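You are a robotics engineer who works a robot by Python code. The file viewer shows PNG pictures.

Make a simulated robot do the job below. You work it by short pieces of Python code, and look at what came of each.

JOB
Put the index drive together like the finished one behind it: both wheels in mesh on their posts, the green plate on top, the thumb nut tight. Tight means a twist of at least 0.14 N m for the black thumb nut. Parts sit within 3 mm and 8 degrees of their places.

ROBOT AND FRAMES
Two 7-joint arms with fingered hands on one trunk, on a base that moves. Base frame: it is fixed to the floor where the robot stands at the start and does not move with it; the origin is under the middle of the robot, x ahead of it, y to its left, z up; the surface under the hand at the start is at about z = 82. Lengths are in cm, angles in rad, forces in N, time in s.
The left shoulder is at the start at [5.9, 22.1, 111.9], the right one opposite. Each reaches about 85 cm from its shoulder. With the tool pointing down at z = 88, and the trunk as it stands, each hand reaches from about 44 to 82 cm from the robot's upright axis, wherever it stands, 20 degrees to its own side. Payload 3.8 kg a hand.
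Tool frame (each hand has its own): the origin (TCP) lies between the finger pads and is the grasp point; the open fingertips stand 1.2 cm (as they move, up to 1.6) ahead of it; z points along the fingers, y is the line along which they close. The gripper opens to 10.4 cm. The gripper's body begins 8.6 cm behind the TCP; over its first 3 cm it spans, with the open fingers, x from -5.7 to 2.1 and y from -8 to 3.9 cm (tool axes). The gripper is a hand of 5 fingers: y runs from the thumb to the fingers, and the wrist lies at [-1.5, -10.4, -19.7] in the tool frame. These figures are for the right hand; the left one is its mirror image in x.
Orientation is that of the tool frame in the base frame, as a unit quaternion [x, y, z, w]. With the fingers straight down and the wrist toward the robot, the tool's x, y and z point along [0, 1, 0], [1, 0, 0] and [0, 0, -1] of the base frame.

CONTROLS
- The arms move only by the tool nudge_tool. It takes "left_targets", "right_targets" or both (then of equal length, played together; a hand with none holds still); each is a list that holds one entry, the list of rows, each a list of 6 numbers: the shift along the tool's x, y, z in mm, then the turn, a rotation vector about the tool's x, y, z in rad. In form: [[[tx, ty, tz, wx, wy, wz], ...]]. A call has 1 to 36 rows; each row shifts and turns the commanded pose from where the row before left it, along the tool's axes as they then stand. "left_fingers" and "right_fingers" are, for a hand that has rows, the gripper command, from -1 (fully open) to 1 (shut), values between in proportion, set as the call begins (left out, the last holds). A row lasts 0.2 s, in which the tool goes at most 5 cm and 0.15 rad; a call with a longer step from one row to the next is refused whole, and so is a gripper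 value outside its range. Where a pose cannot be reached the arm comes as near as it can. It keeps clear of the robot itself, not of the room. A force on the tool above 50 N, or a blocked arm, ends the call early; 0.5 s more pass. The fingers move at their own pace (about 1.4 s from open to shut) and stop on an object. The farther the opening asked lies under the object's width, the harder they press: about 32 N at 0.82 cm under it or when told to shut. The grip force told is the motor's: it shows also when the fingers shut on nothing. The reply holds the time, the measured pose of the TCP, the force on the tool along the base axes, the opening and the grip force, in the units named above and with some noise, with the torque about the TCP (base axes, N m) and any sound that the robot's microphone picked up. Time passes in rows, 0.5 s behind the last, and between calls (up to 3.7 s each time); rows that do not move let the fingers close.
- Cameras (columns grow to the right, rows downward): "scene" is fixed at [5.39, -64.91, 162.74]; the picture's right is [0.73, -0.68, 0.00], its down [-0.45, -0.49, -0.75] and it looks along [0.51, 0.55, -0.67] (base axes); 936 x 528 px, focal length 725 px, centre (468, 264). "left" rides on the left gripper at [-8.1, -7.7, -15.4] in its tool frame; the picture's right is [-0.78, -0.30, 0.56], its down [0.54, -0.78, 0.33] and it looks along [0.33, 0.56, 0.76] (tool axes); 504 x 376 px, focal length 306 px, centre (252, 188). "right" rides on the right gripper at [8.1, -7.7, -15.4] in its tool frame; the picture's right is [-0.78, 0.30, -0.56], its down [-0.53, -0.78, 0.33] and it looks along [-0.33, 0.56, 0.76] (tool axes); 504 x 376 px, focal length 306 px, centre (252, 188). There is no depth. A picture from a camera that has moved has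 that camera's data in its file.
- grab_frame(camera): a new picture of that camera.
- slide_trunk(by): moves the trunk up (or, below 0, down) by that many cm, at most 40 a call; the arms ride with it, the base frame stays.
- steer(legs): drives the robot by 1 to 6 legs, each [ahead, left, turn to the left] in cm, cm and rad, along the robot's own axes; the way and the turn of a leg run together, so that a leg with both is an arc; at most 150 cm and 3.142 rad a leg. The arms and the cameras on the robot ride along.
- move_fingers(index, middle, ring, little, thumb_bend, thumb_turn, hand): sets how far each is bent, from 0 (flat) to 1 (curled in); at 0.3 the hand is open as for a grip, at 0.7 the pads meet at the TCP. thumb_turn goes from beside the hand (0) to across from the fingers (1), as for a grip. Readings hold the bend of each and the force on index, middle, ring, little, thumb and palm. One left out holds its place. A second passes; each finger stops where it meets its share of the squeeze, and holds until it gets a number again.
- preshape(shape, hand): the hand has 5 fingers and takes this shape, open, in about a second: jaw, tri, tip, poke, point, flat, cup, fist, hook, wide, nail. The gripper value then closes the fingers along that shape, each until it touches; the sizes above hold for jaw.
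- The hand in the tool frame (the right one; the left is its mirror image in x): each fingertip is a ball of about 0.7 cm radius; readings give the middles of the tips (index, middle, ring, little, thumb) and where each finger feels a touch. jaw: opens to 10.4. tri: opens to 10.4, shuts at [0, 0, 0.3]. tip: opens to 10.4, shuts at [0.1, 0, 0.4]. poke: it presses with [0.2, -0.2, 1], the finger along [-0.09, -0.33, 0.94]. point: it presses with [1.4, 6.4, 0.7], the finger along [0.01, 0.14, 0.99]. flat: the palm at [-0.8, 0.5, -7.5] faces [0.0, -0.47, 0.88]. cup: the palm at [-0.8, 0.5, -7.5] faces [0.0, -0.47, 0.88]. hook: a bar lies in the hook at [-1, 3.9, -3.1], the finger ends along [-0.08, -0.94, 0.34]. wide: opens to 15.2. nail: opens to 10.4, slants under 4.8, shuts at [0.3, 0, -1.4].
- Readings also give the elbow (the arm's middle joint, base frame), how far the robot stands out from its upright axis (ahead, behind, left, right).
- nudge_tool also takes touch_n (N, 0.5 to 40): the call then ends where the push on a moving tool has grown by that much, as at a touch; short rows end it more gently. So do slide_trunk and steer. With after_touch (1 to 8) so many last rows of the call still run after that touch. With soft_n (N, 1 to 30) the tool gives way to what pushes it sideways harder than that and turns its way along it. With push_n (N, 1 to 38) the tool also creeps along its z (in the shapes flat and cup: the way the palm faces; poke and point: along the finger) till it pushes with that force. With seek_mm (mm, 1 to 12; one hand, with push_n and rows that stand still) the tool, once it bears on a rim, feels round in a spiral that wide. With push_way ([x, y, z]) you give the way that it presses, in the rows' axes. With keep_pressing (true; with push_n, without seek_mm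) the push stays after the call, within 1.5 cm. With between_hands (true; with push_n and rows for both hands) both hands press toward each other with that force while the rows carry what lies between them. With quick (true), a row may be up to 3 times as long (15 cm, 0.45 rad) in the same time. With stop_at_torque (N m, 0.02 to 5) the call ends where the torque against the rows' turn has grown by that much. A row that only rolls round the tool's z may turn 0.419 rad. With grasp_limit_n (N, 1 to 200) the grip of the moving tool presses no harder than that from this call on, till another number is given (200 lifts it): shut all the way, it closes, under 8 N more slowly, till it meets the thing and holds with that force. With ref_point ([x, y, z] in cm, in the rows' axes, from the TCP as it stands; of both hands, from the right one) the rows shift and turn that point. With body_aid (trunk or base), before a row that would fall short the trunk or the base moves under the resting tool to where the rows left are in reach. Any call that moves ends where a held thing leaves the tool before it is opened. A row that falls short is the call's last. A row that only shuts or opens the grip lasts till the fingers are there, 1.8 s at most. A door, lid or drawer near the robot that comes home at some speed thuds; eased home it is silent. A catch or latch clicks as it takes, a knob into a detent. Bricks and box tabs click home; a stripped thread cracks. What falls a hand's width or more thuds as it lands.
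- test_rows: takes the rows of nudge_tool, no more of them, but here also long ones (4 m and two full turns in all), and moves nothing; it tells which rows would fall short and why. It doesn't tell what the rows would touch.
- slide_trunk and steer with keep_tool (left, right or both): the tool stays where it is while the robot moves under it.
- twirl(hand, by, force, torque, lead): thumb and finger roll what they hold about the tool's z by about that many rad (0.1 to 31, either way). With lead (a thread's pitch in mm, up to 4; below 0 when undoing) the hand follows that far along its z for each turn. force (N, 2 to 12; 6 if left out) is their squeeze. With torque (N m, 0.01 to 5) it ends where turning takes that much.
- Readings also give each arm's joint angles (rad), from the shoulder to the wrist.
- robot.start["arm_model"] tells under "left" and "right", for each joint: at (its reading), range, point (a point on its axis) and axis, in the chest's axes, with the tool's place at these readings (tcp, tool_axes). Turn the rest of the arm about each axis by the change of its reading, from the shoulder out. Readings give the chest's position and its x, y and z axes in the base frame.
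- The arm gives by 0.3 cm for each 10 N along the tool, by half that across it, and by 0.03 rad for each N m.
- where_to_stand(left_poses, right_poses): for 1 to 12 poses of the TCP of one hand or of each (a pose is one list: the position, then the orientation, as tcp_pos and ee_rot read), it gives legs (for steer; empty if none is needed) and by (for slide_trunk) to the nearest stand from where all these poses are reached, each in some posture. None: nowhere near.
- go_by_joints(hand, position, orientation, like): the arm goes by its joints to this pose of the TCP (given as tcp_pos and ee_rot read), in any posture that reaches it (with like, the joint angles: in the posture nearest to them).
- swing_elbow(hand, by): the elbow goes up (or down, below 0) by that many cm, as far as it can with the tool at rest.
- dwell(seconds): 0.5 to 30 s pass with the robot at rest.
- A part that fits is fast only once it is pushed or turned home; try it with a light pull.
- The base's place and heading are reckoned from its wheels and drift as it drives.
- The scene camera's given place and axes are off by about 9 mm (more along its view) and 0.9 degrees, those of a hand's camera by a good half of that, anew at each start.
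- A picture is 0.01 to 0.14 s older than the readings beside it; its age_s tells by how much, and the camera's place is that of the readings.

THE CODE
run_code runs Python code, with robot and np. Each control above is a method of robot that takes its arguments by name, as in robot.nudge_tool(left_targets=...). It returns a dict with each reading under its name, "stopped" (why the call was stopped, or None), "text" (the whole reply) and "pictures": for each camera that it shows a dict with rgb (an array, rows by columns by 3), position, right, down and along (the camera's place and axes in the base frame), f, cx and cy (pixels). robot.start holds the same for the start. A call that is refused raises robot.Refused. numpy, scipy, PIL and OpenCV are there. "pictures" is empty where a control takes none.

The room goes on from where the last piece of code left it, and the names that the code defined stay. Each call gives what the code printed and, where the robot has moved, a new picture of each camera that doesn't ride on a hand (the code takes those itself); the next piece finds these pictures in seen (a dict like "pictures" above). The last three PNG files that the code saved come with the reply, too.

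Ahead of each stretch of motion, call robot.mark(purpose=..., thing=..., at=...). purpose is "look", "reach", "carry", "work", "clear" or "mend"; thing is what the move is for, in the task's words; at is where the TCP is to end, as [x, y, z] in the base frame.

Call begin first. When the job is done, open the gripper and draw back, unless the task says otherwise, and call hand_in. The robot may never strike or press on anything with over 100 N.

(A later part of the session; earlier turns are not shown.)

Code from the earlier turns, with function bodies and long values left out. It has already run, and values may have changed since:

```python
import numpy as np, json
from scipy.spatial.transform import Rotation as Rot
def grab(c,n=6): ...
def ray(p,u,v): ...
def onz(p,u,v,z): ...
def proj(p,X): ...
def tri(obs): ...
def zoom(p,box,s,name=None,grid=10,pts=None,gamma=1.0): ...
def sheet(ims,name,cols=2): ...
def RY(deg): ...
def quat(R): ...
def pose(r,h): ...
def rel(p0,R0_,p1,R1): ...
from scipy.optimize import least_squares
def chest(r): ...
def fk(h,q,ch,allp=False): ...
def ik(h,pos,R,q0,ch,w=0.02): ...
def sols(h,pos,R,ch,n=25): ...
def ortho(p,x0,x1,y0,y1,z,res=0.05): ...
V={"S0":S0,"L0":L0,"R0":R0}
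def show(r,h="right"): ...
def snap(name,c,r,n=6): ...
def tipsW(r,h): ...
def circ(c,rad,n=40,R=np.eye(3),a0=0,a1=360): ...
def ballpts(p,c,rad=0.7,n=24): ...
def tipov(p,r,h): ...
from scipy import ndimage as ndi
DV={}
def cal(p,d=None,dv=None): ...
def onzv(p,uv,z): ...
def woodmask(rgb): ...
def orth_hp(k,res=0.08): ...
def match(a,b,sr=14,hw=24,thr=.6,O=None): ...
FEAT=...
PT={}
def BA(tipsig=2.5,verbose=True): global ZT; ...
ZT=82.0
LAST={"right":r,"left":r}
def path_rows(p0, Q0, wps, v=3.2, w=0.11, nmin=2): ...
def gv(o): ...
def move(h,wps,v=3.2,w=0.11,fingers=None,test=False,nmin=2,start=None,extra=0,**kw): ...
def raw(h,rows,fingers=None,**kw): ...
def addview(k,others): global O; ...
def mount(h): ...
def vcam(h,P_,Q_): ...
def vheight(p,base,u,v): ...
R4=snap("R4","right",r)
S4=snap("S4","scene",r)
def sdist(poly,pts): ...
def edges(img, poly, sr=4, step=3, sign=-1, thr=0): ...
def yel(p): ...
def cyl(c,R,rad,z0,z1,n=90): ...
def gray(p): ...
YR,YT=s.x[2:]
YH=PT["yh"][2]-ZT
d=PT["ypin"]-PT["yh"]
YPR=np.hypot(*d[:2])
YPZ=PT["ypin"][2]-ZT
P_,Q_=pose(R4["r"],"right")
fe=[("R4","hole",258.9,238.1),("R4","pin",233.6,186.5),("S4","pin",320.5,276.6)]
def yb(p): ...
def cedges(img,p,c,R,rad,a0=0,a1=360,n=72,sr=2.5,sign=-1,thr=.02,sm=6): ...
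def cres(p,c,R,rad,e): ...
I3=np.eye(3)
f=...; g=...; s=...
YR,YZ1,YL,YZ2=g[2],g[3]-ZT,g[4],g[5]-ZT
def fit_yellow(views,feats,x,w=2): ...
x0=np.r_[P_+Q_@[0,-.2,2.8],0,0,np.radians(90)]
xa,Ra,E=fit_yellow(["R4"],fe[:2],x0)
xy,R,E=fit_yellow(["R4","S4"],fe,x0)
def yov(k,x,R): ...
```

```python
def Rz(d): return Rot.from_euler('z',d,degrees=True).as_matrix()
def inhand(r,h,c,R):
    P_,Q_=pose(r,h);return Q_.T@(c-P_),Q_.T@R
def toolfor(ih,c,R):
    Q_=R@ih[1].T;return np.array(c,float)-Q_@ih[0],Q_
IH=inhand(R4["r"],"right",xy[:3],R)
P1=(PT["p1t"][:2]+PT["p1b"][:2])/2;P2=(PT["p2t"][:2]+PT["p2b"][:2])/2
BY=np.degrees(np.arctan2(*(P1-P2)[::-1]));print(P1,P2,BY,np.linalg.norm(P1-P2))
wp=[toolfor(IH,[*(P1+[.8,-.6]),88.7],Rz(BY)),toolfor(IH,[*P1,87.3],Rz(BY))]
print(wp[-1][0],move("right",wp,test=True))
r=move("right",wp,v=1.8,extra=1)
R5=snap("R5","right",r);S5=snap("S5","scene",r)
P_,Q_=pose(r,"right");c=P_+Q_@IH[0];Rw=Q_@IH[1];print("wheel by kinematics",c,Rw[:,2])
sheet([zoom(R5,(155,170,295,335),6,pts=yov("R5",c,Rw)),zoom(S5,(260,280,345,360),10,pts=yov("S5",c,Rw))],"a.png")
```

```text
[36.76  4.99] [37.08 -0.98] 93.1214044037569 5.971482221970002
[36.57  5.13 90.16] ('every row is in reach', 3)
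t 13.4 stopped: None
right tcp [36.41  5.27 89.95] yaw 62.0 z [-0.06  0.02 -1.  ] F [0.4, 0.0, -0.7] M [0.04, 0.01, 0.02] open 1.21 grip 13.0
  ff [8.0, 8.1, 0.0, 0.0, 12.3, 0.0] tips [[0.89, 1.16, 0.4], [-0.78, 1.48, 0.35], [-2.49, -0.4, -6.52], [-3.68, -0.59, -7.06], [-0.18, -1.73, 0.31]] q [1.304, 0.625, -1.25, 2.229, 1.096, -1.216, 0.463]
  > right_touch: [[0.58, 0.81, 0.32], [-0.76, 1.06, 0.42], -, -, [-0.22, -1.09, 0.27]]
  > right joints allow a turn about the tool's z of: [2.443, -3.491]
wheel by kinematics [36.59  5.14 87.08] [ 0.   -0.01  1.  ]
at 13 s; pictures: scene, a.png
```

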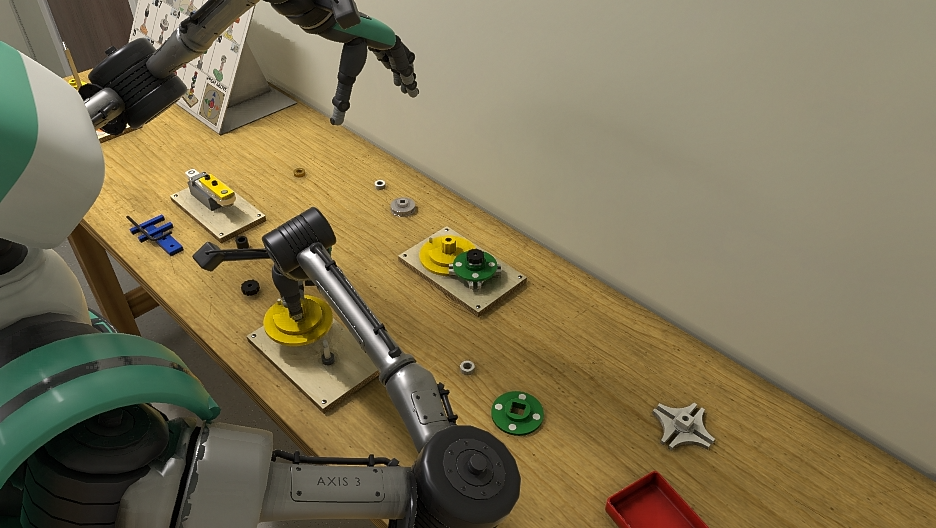

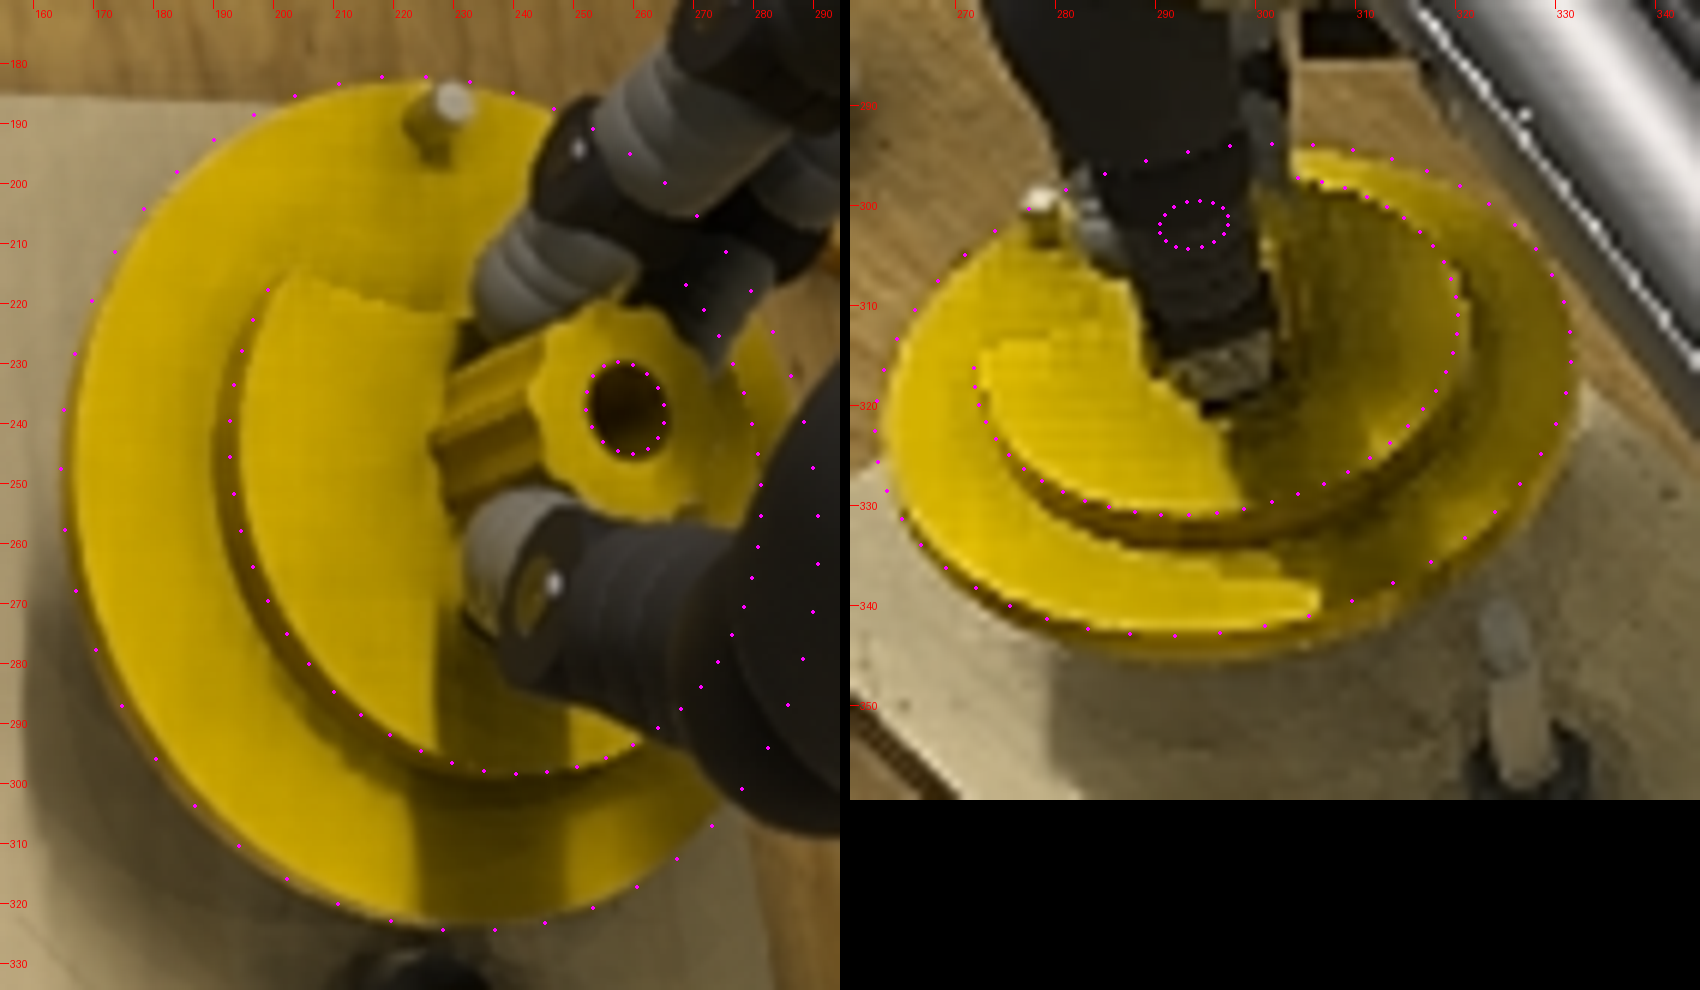

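```python
fe=[("R5","hole",259.3,237.7),("R5","pin",229.9,186.4),("S5","pin",278.5,299.2)]
x0=np.r_[c,0,0,np.radians(96)]
xa,Ra,E=fit_yellow(["R5"],fe[:2],x0)
xy,R,E=fit_yellow(["R5","S5"],fe,x0)
xs,Rs,E=fit_yellow(["S5"],fe[2:],xy)
zoom(R5,(0,0,504,376),3,"a.png",grid=20,pts=proj(cal("R5"),[PT[k] for k in ["s1","s2","nut","p2t","p2b"]]))
```

```text
bottom [36.75  5.15 86.9 ] tilt deg [0.51 0.43] pin dir 96.92572082472508 res 0.15048883494574267 [ 0.29  0.39 -0.    0.03]
bottom [36.71  5.14 86.93] tilt deg [0.32 1.24] pin dir 96.74502986987646 res 0.1360875112653351 [ 0.65  0.29  0.04 -0.   -0.16 -0.01]
bottom [36.91  5.61 86.44] tilt deg [0.78 1.37] pin dir 96.69647557168997 res 0.09410236936832916 [-0.05 -0.09]
at 13 s; pictures: a.png
```

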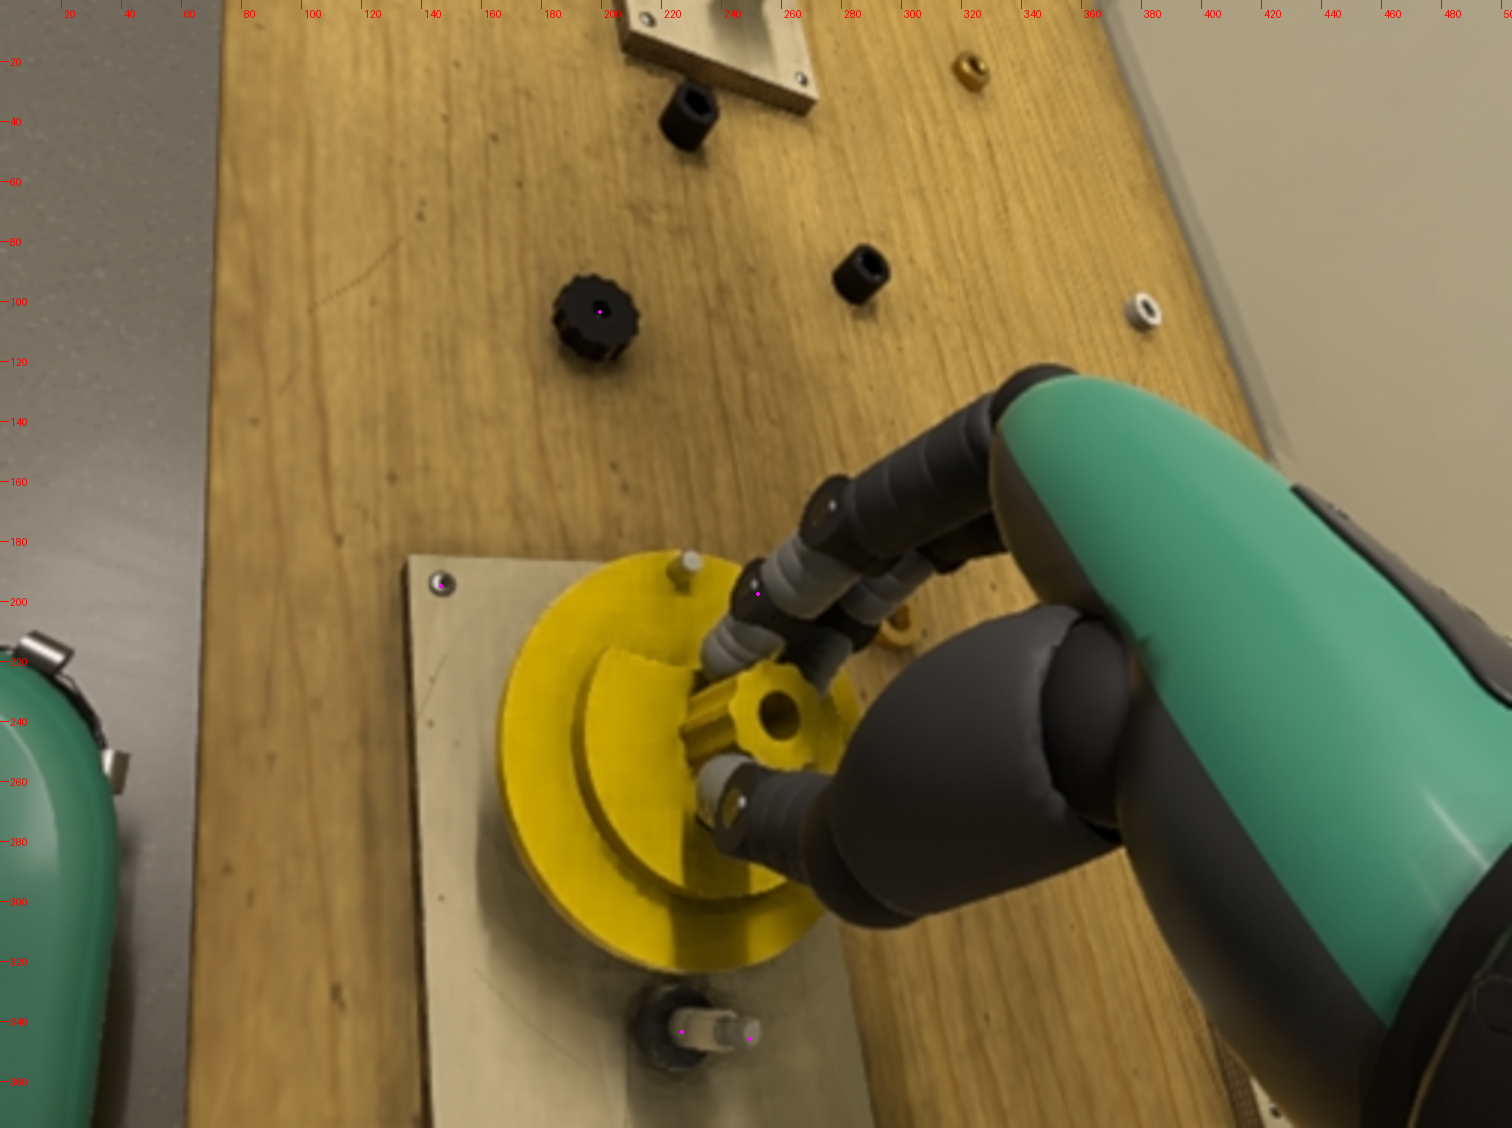

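```python
sheet([zoom(R5,(205,322,262,362),13,gamma=.8),zoom(R5,(135,182,160,205),14),zoom(R5,(180,85,218,125),12,gamma=.4)],"a.png")
addview("R5",["S1","R4"]);BA()
for k in ["p1t","p1b","p2t","p2b","nut"]: print(k,PT[k])
xa,Ra,E=fit_yellow(["R5"],fe[:2],x0)
xy,R,E=fit_yellow(["R5","S5"],fe,x0)
print(DV["R5"],proj(cal("R5"),[PT[k] for k in ["s2","nut","p2t","p2b"]]))
```

```text
{'S1': 81, 'R4': 62}
{'prior': (18, 1.05, 0.41), 'dv': (36, 0.84, 0.58), 'feat': (112, 0.22, 0.08), 'tips': (28, 0.5, 0.46), 'S1L0': (150, 0.14, 0.05), 'S0R0': (168, 0.11, 0.07), 'S0R1': (14, 0.18, 0.13), 'R0R1': (50, 0.13, 0.07), 'L0R1': (40, 0.1, 0.07), 'L0R0': (40, 0.08, 0.06), 'R0R2': (34, 0.12, 0.08), 'R1R2': (36, 0.11, 0.07), 'S0R2': (6, 0.17, 0.14), 'L0R2': (30, 0.15, 0.1), 'S1R4': (182, 0.33, 0.13), 'L0R4': (26, 0.47, 0.19), 'S1R5': (162, 0.29, 0.12), 'R4R5': (124, 0.4, 0.11), 'z': (1, 0.28, 0.28)}
scene [-0.8   0.16  2.14] [ 0.24 -0.03 -0.97] sd [0.09 0.08 0.09]
left [ 0.83  0.06 -0.21] [0.13 0.05 0.51] sd [0.09 0.08 0.11]
right [-0.01  0.31 -0.52] [-0.12  0.1  -0.14] sd [0.06 0.05 0.11]
ZT 82.27748786669294 0.13110762404359788
tips [ 1.09  1.13  0.72  0.71  2.16  1.18  1.39  0.79  1.54  1.39 -0.31  0.05  0.28  0.54 -1.23  0.4   1.18  1.84  2.22  2.31  1.16  2.07  0.11  1.26
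  0.12  1.37  0.37  0.42]
p1t [36.74  5.01 86.71]
p1b [36.75  5.01 83.62]
p2t [37.03 -0.96 87.53]
p2b [37.11 -0.95 84.23]
nut [36.51 19.74 83.65]
bottom [36.72  5.13 86.95] tilt deg [0.46 0.47] pin dir 96.94887941432604 res 0.14956714124765352 [ 0.28  0.39 -0.    0.03]
bottom [36.68  5.12 86.98] tilt deg [0.27 1.28] pin dir 96.76218104294134 res 0.14394769240336322 [ 0.66  0.29  0.06 -0.01 -0.2   0.02]
[-0.   -0.02  0.03 -0.    0.    0.  ] [[146.89 194.43]
 [199.82 103.44]
 [249.18 344.95]
 [226.8  342.61]]
at 13 s; pictures: a.png
```

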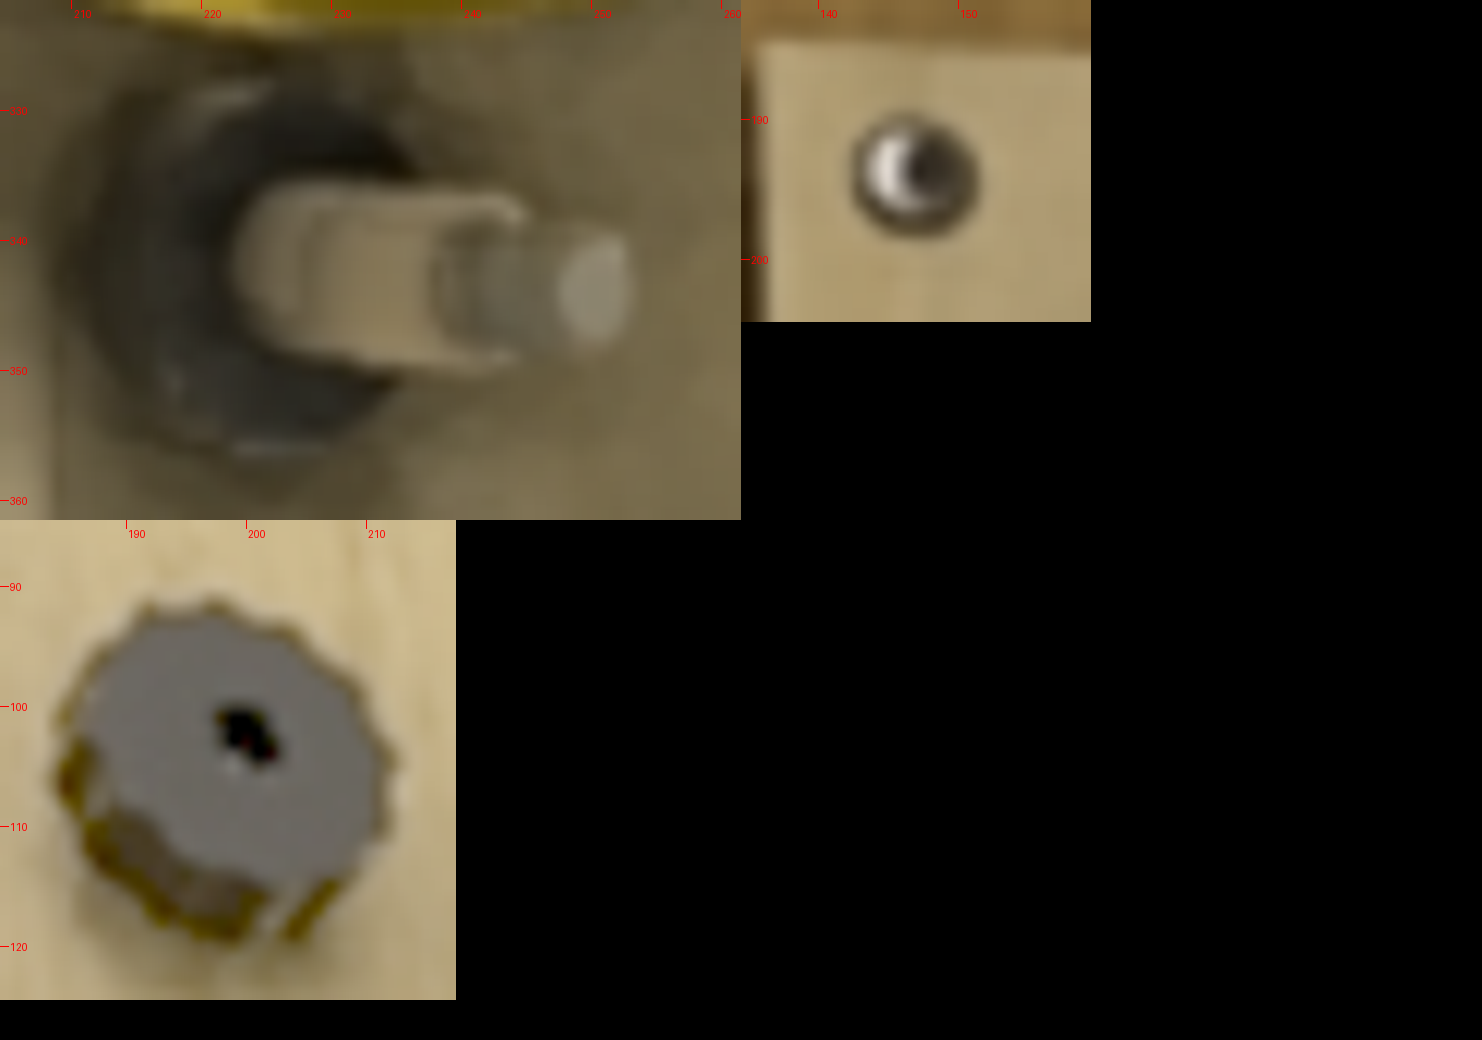

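```python
FEAT["p2t"].append(("R5",250.2,343.6));FEAT["s2"].append(("R5",147,194));BA(verbose=False)
for k in ["p1t","p1b","p2t","p2b"]: print(k,PT[k])
xy,R,E=fit_yellow(["R5","S5"],fe,x0)
P1=(PT["p1t"][:2]+PT["p1b"][:2])/2;P2=(2*PT["p2t"][:2]+PT["p2b"][:2])/3
Rm=Rot.from_rotvec([np.radians(.35),np.radians(.9),0]).as_matrix()@Rz(np.degrees(xy[5]))
IH=inhand(R5["r"],"right",xy[:3],Rm)
wp=[toolfor(IH,[*P1,86.8],Rz(95.5)),toolfor(IH,[*P1,86.0],Rz(94.5)),toolfor(IH,[*P1,83.45],Rz(93.5))]
robot.mark(purpose="carry",thing="yellow wheel",at=list(wp[-1][0]))
r=move("right",wp,v=.3,w=.05,touch_n=6)
P_,Q_=pose(r,"right");c=P_+Q_@IH[0];Rw=Q_@IH[1];print("wheel by kinematics",c,Rw[:,2])
R6=snap("R6","right",r);S6=snap("S6","scene",r)
sheet([zoom(R6,(155,170,295,335),6,pts=yov("R6",c,Rw)),zoom(S6,(260,290,345,370),10,pts=yov("S6",c,Rw))],"a.png")
```

```text
p1t [36.75  5.01 86.71]
p1b [36.76  5.02 83.62]
p2t [37.06 -0.93 87.54]
p2b [37.11 -0.95 84.22]
bottom [36.67  5.11 86.99] tilt deg [0.25 1.25] pin dir 96.76138698860088 res 0.14446083662490614 [ 0.67  0.27  0.06 -0.01 -0.21  0.04]
t 16.8 stopped: None
right tcp [36.52  5.11 86.64] yaw 59.1 z [-0.04  0.02 -1.  ] F [0.1, 1.6, -0.1] M [0.0, -0.01, 0.05] open 1.3 grip 12.1
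  ff [7.2, 6.7, 0.1, 0.0, 12.5, 0.0] tips [[0.97, 1.11, 0.4], [-0.92, 1.52, 0.3], [-2.49, -0.4, -6.52], [-3.68, -0.59, -7.06], [-0.08, -1.62, 0.33]] q [1.262, 0.639, -1.323, 2.236, 0.958, -1.173, 0.527]
  > right_touch: [[0.69, 0.66, 0.34], [-0.74, 1.16, 0.25], -, -, [-0.11, -1.1, 0.31]]
  > right joints allow a turn about the tool's z of: [2.269, -3.491]
wheel by kinematics [36.83  4.92 83.68] [-0. -0.  1.]
at 17 s; pictures: scene, a.png
```

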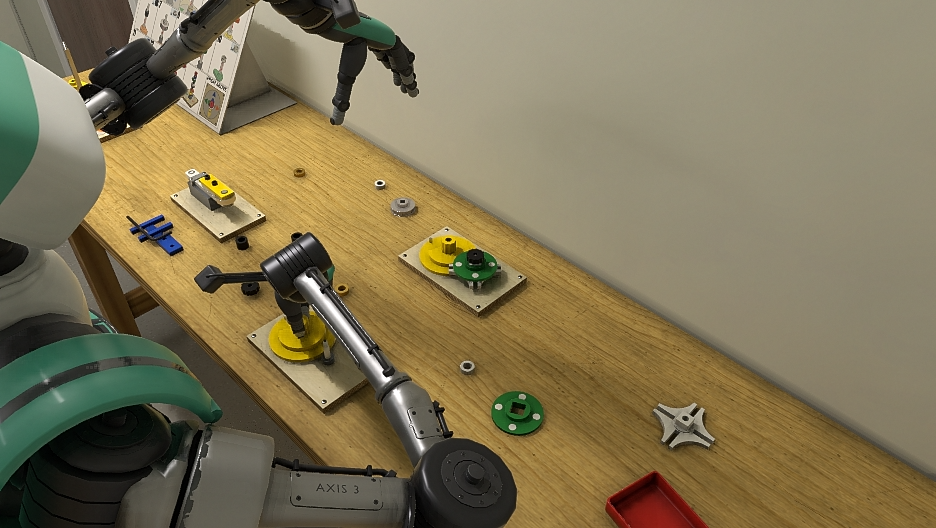

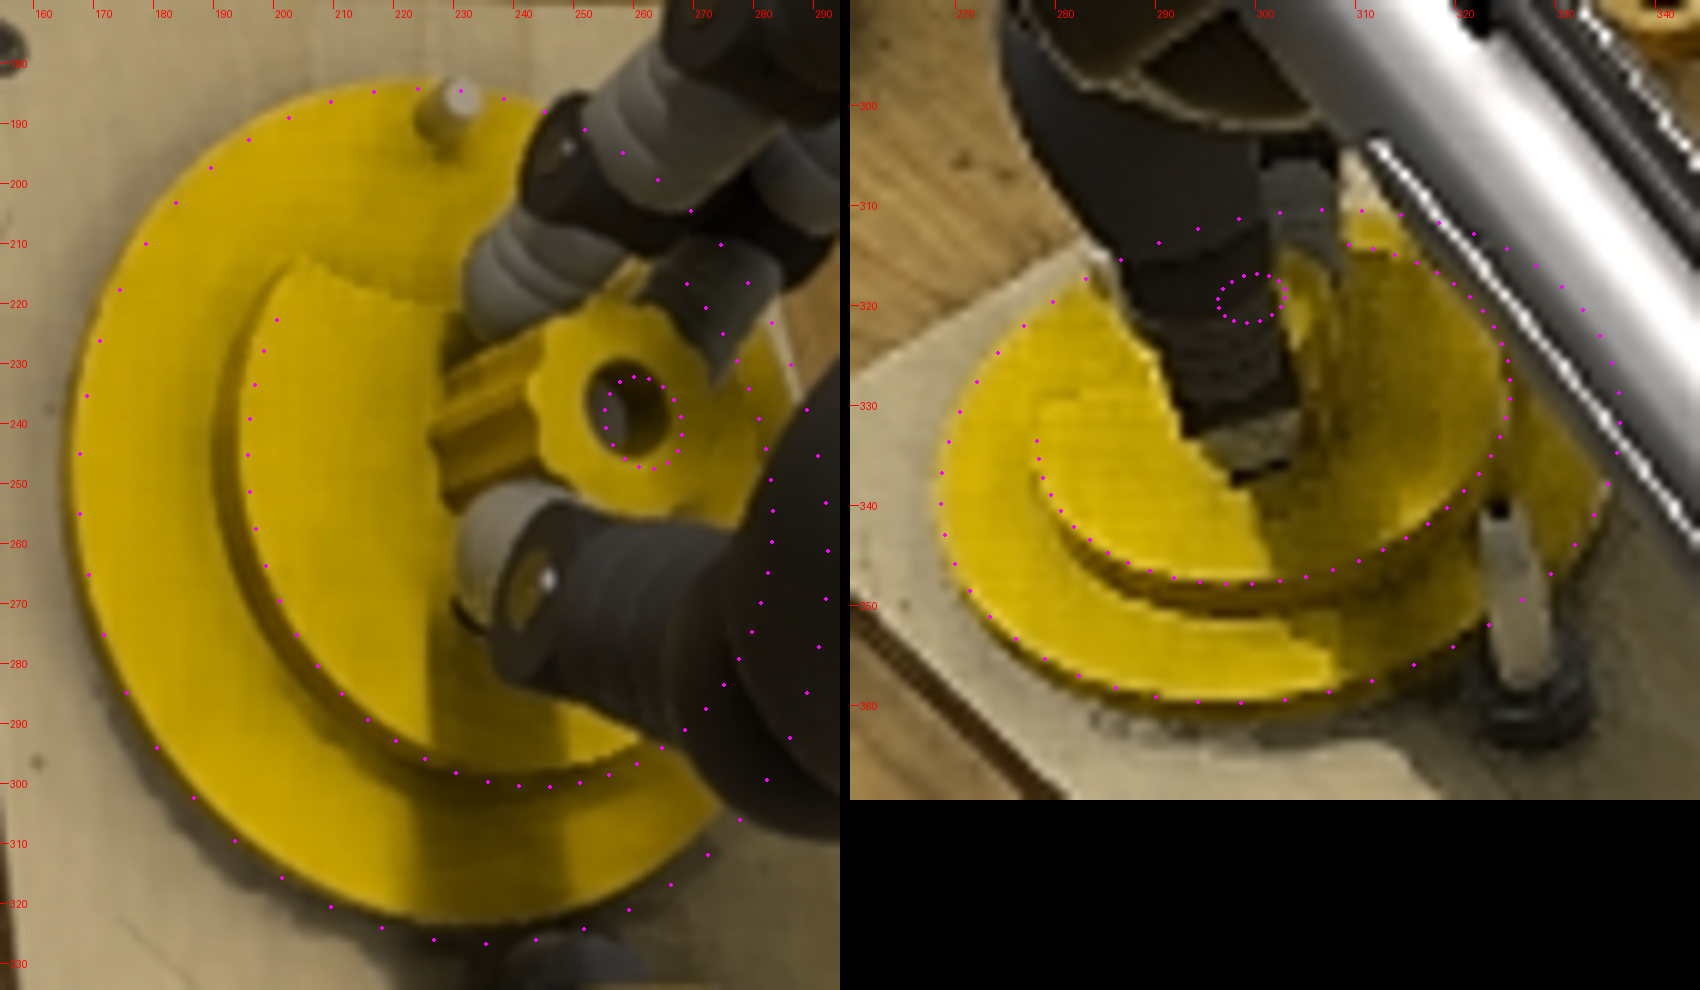

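```python
xy6,R6w,E=fit_yellow(["R6","S6"],[("R6","hole",259.0,237.4),("R6","pin",231.5,185.9)],np.r_[c,0,0,np.radians(93)])
print("model bottom",PT["myh"][2]-YH)
s=cal("S0");q=cal("R0")
# star tips (outer corners of the prongs) and hub corners
tipsS=[(658.4,402.3),(652.5,409.8),(660.8,439.6),(671.9,447.4),(709,446.6),(714.4,438.5),(704.3,408.8),(693.9,402.1)]
tipsR=[(197,187.3),(192.3,195.6),(204,222.8),(213.2,226.6),(235.4,217.4),(237.2,210),(226.6,184.5),(219,180.8)]
W=np.array([tri([(s,*a),(q,*b)])[0] for a,b in zip(tipsS,tipsR)]);print(W,W.mean(0)-[0,0,ZT],PT["sh"])
W=np.array([onz(s,*a,W[:,2].mean()) for a in tipsS]);cS=W.mean(0)
d=W-cS;print(np.hypot(d[:,0],d[:,1]),np.degrees(np.arctan2(d[:,1],d[:,0])))
H=np.array([onz(s,*a,PT["sh"][2]) for a in [(675.3,418.7),(687.3,425.5),(694.6,417.2),(682.5,410.5)]]);print(H-H.mean(0),H.mean(0))
```

```text
bottom [36.81  5.1  83.58] tilt deg [ 0.08 -0.81] pin dir 92.4400328803323 res 0.14564797922416045 [ 0.75  0.07 -0.   -0.14]
model bottom 83.66213598584025
[[ 66.22 -36.15  83.11]
 [ 64.79 -36.22  82.69]
 [ 61.53 -39.92  82.99]
 [ 61.71 -41.59  82.99]
 [ 65.38 -44.67  83.  ]
 [ 66.83 -44.45  83.1 ]
 [ 70.19 -40.79  82.81]
 [ 69.98 -39.22  82.85]] [ 65.83 -40.38   0.66] [ 65.82 -40.36  84.27]
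[4.32 4.22 4.2  4.25 4.3  4.19 4.2  4.23] [  83.92  105.79  173.67 -163.71  -95.84  -74.29   -6.1    15.5 ]
[[-1.04  0.76  0.  ]
 [-0.76 -0.9   0.  ]
 [ 1.04 -0.77  0.  ]
 [ 0.76  0.91  0.  ]] [ 65.8  -40.38  84.27]
at 17 s; pictures: none, as the robot has not moved
```

```python
sh=PT["sh"].copy()
P_,Q_=pose(LAST["right"],"right")
robot.mark(purpose="clear",thing="yellow wheel",at=list(P_+[0,0,4]))
r=raw("right",[[0]*6],fingers=gv(5.0))
P_,Q_=pose(r,"right")
wp=[(P_+[0,0,3.5],Q_),([42,-3,94],RY(50)),([sh[0]-1.0,sh[1]+1.0,91.5],RY(4.9))]
print(move("right",wp+[([sh[0],sh[1],84.1],RY(4.9))],test=True,v=3.6))
robot.mark(purpose="reach",thing="star wheel",at=[sh[0],sh[1],84.15])
r=move("right",wp,v=3.6)
r=robot.preshape(shape="tip",hand="right");LAST["right"]=LAST["left"]=r;show(r)
R7=snap("R7","right",r);S7=snap("S7","scene",r)
zoom(R7,(100,150,340,376),5,"a.png",pts=proj(cal("R7"),np.vstack([W,H,sh])))
zoom(S7,(240,285,400,420),7,"b.png")
```

```text
t 18.5 stopped: None
right tcp [36.52  5.11 86.66] yaw 59.1 z [-0.03  0.02 -1.  ] F [1.2, 0.8, -1.2] M [0.02, 0.02, -0.04] open 5.04 grip 0.0
  ff [0.0, 0.0, 0.0, 0.0, 0.0, 0.0] tips [[0.89, 3.17, 0.36], [-0.85, 3.14, 0.43], [-2.53, -0.57, -5.67], [-3.73, -0.83, -6.27], [0.02, -3.37, 0.28]] q [1.262, 0.639, -1.323, 2.236, 0.958, -1.173, 0.527]
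  > right joints allow a turn about the tool's z of: [2.269, -3.491]
('every row is in reach', 23)
t 23.0 stopped: None
right tcp [ 64.71 -39.53  91.33] yaw 4.9 z [-0. -0. -1.] F [0.3, -0.5, 0.2] M [0.0, 0.02, 0.02] open 5.05 grip 0.1
  ff [0.0, 0.0, 0.0, 0.1, 0.0, 0.0] tips [[0.89, 3.17, 0.36], [-0.85, 3.14, 0.43], [-2.55, -0.67, -5.47], [-3.6, -0.92, -6.21], [0.02, -3.37, 0.28]] q [1.34, 1.044, -1.005, 1.337, 1.239, -1.087, 0.143]
  > right joints allow a turn about the tool's z of: [1.92, -1.047]
t 23.9 stopped: None
right tcp [ 64.68 -39.53  91.32] yaw 4.9 z [-0. -0. -1.] F [0.5, 0.4, 0.0] M [0.02, -0.01, 0.03] open 9.67 grip 0.1
  ff [0.0, 0.0, 0.1, 0.0, 0.0, 0.0] tips [[-0.04, 5.68, 0.32], [-0.88, -0.32, -4.49], [-2.55, -0.67, -5.47], [-3.6, -0.92, -6.21], [0.01, -5.92, 0.15]] q [1.34, 1.045, -1.007, 1.339, 1.237, -1.087, 0.147]
at 26 s; pictures: scene, a.png, b.png
```

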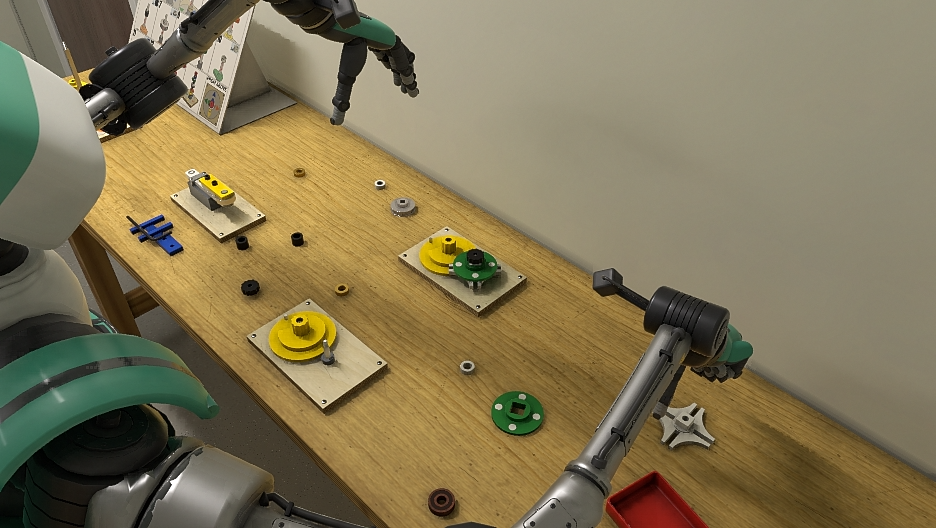

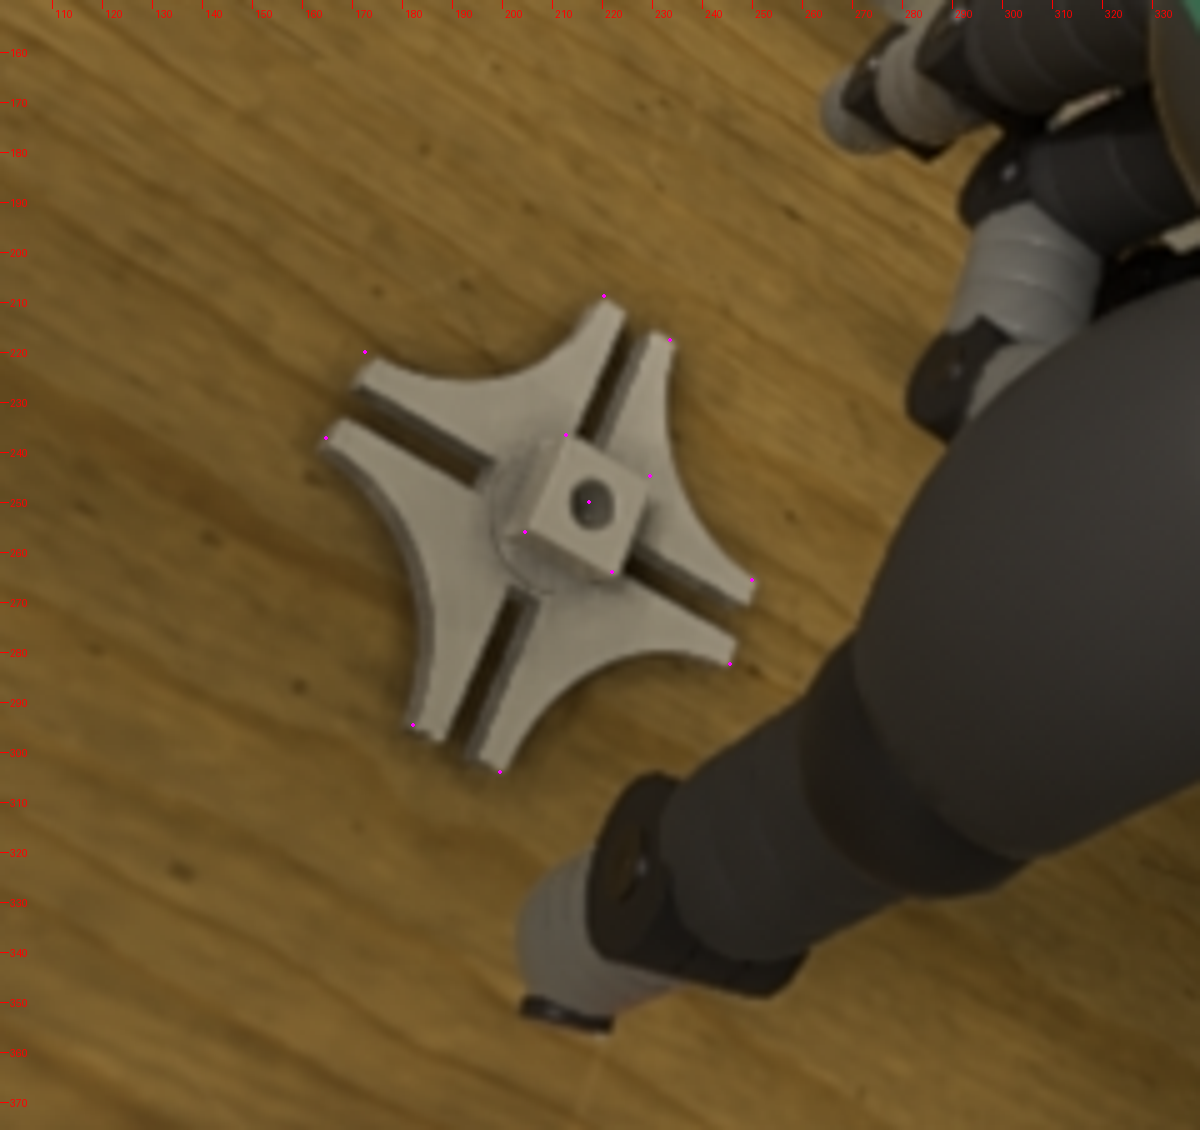

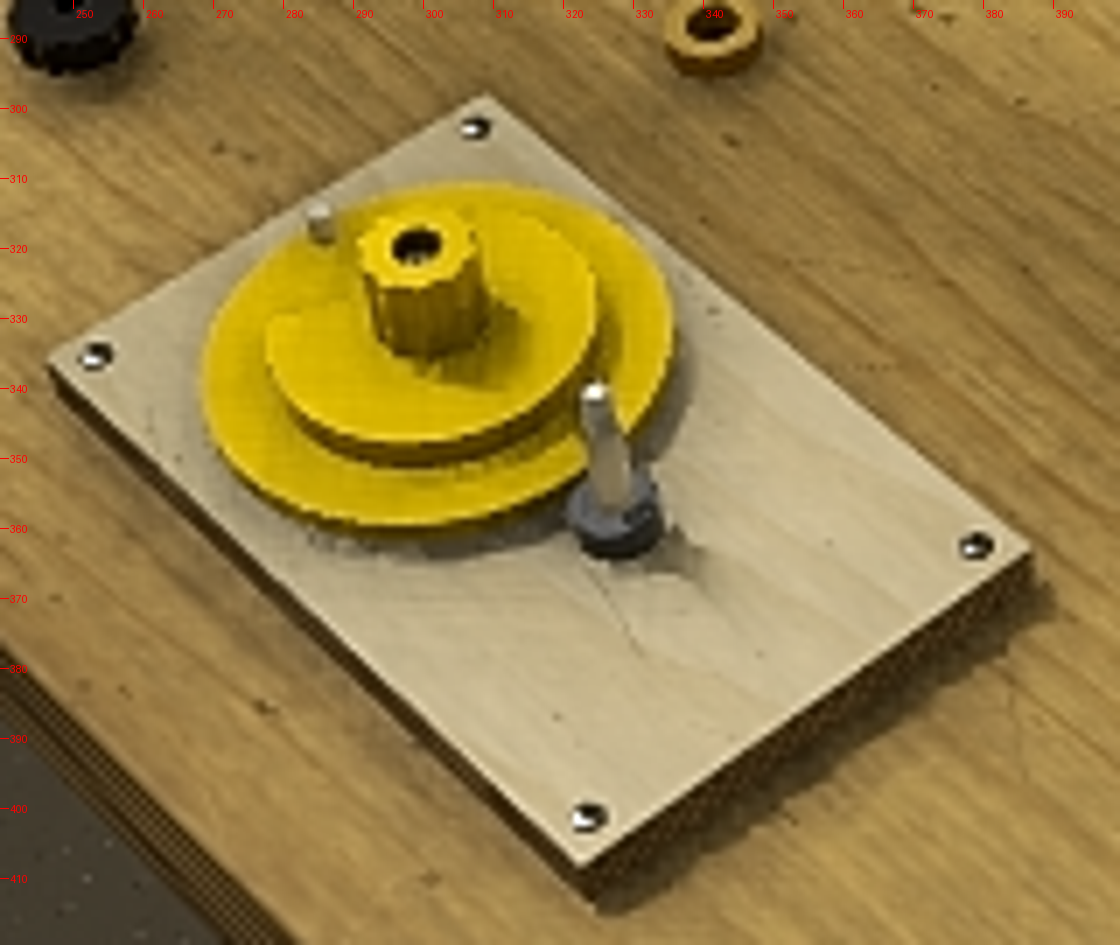

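```python
FEAT["sh"].append(("R7",218.0,250.3));addview("R7",["S1","R0"]);BA(verbose=False);sh=PT["sh"].copy();print(sh,ZT)
wp=[([sh[0],sh[1],87.5],RY(4.9)),([sh[0],sh[1],84.3],RY(4.9))]
r=move("right",wp,v=1.3,fingers=gv(3.8),extra=1)
R8=snap("R8","right",r);p=cal("R8")
zoom(R8,(150,160,330,330),7,"a.png",pts=np.vstack([proj(p,np.vstack([W,H,sh])),tipov(p,r,"right")]))
P_,Q_=pose(r,"right");print(Q_.T@(sh-P_))
```

```text
{'S1': 25, 'R0': 24}
[ 65.85 -40.39  84.22] 82.22119829435584
t 30.2 stopped: None
right tcp [ 65.75 -40.24  84.47] yaw 4.9 z [-0. -0. -1.] F [-0.7, 0.3, -0.3] M [0.0, 0.03, 0.03] open 3.76 grip 0.0
  ff [0.1, 0.0, 0.1, 0.0, 0.1, 0.0] tips [[0.02, 2.62, 0.36], [-0.89, -0.44, -4.76], [-2.55, -0.67, -5.47], [-3.76, -0.83, -6.2], [0.04, -2.73, 0.22]] q [1.26, 0.99, -1.058, 1.218, 1.239, -0.932, 0.093]
  > right joints allow a turn about the tool's z of: [1.92, -0.873]
[-0.16  0.09  0.26]
at 30 s; pictures: scene, a.png
```

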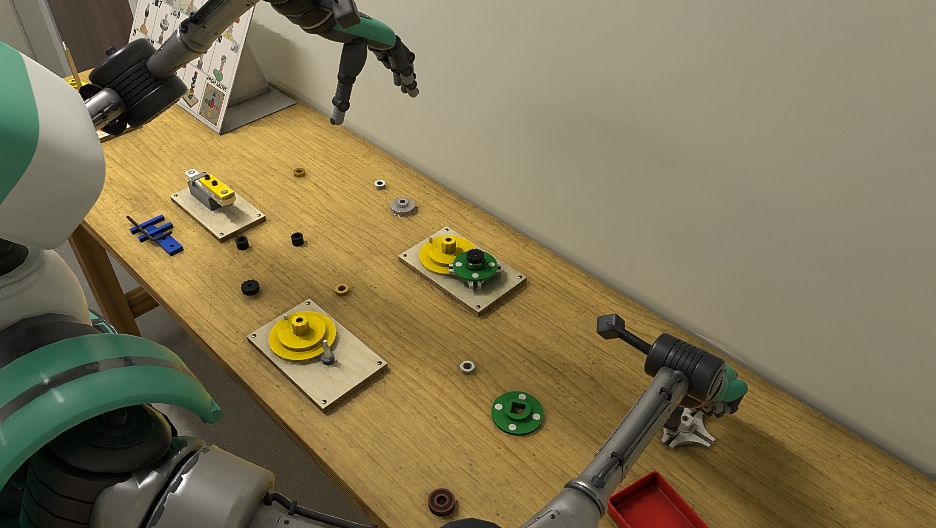

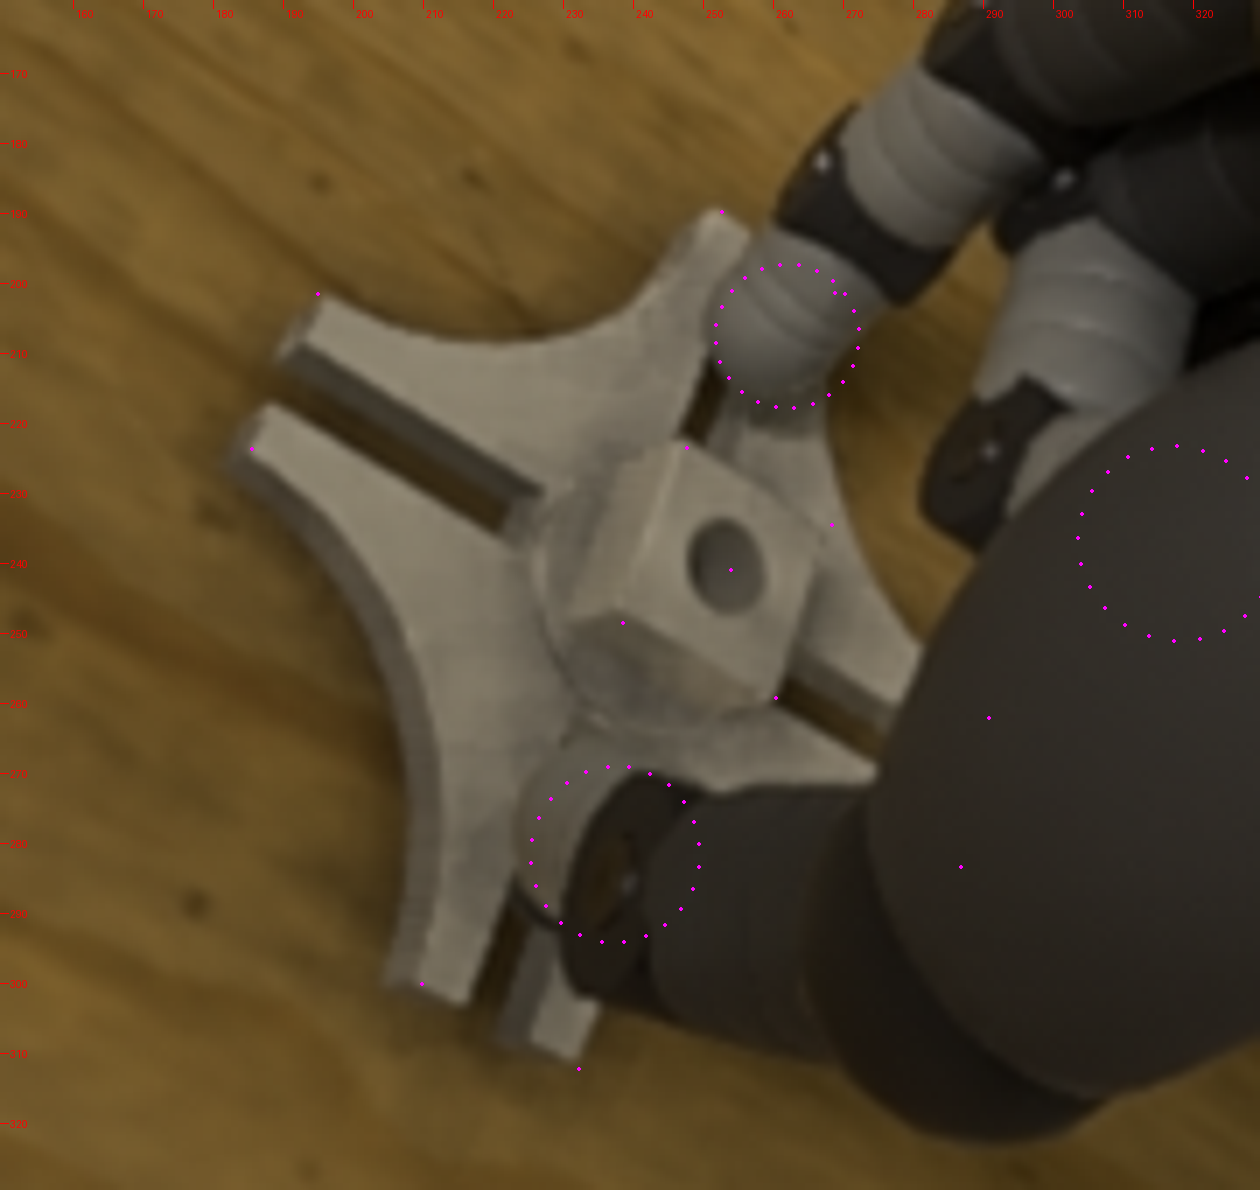

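```python
r=move("right",[([sh[0]-.02,sh[1]+.03,84.05],RY(4.9))],v=.3)
r=raw("right",[[0]*6]*2,fingers=1,grasp_limit_n=18)
R9=snap("R9","right",r);p=cal("R9")
zoom(R9,(150,160,330,330),7,"a.png",pts=np.vstack([proj(p,np.vstack([W,H,sh]))]))
```

```text
t 31.0 stopped: None
right tcp [ 65.93 -40.45  83.96] yaw 4.5 z [ 0.    0.01 -1.  ] F [0.7, -0.6, -0.5] M [0.01, -0.01, 0.0] open 3.8 grip 0.1
  ff [0.5, 0.0, 0.1, 0.0, 0.0, 0.0] tips [[0.02, 2.62, 0.36], [-0.89, -0.44, -4.76], [-2.55, -0.67, -5.47], [-3.76, -0.83, -6.2], [0.04, -2.73, 0.22]] q [1.251, 0.988, -1.056, 1.21, 1.239, -0.916, 0.094]
  > right_touch: [[0.28, 2.77, 1.21], -, -, -, -]
  > right joints allow a turn about the tool's z of: [1.745, -0.698]
t 32.0 stopped: None
right tcp [ 65.94 -40.41  84.  ] yaw 4.5 z [ 0.    0.01 -1.  ] F [0.6, 1.1, 2.1] M [0.06, -0.06, 0.04] open 1.63 grip 0.1
  ff [2.0, 0.0, 0.0, 0.0, 0.6, 0.1] tips [[0.1, 1.59, 0.41], [-0.89, -0.44, -4.76], [-2.55, -0.67, -5.47], [-3.76, -0.83, -6.2], [-0.04, -1.69, 0.24]] q [1.251, 0.988, -1.056, 1.211, 1.239, -0.915, 0.096]
  > right_touch: [[0.38, 1.56, 1.19], -, -, -, [-0.04, -0.99, 0.36]]
  > right joints allow a turn about the tool's z of: [1.745, -0.698]
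at 32 s; pictures: scene, a.png
```

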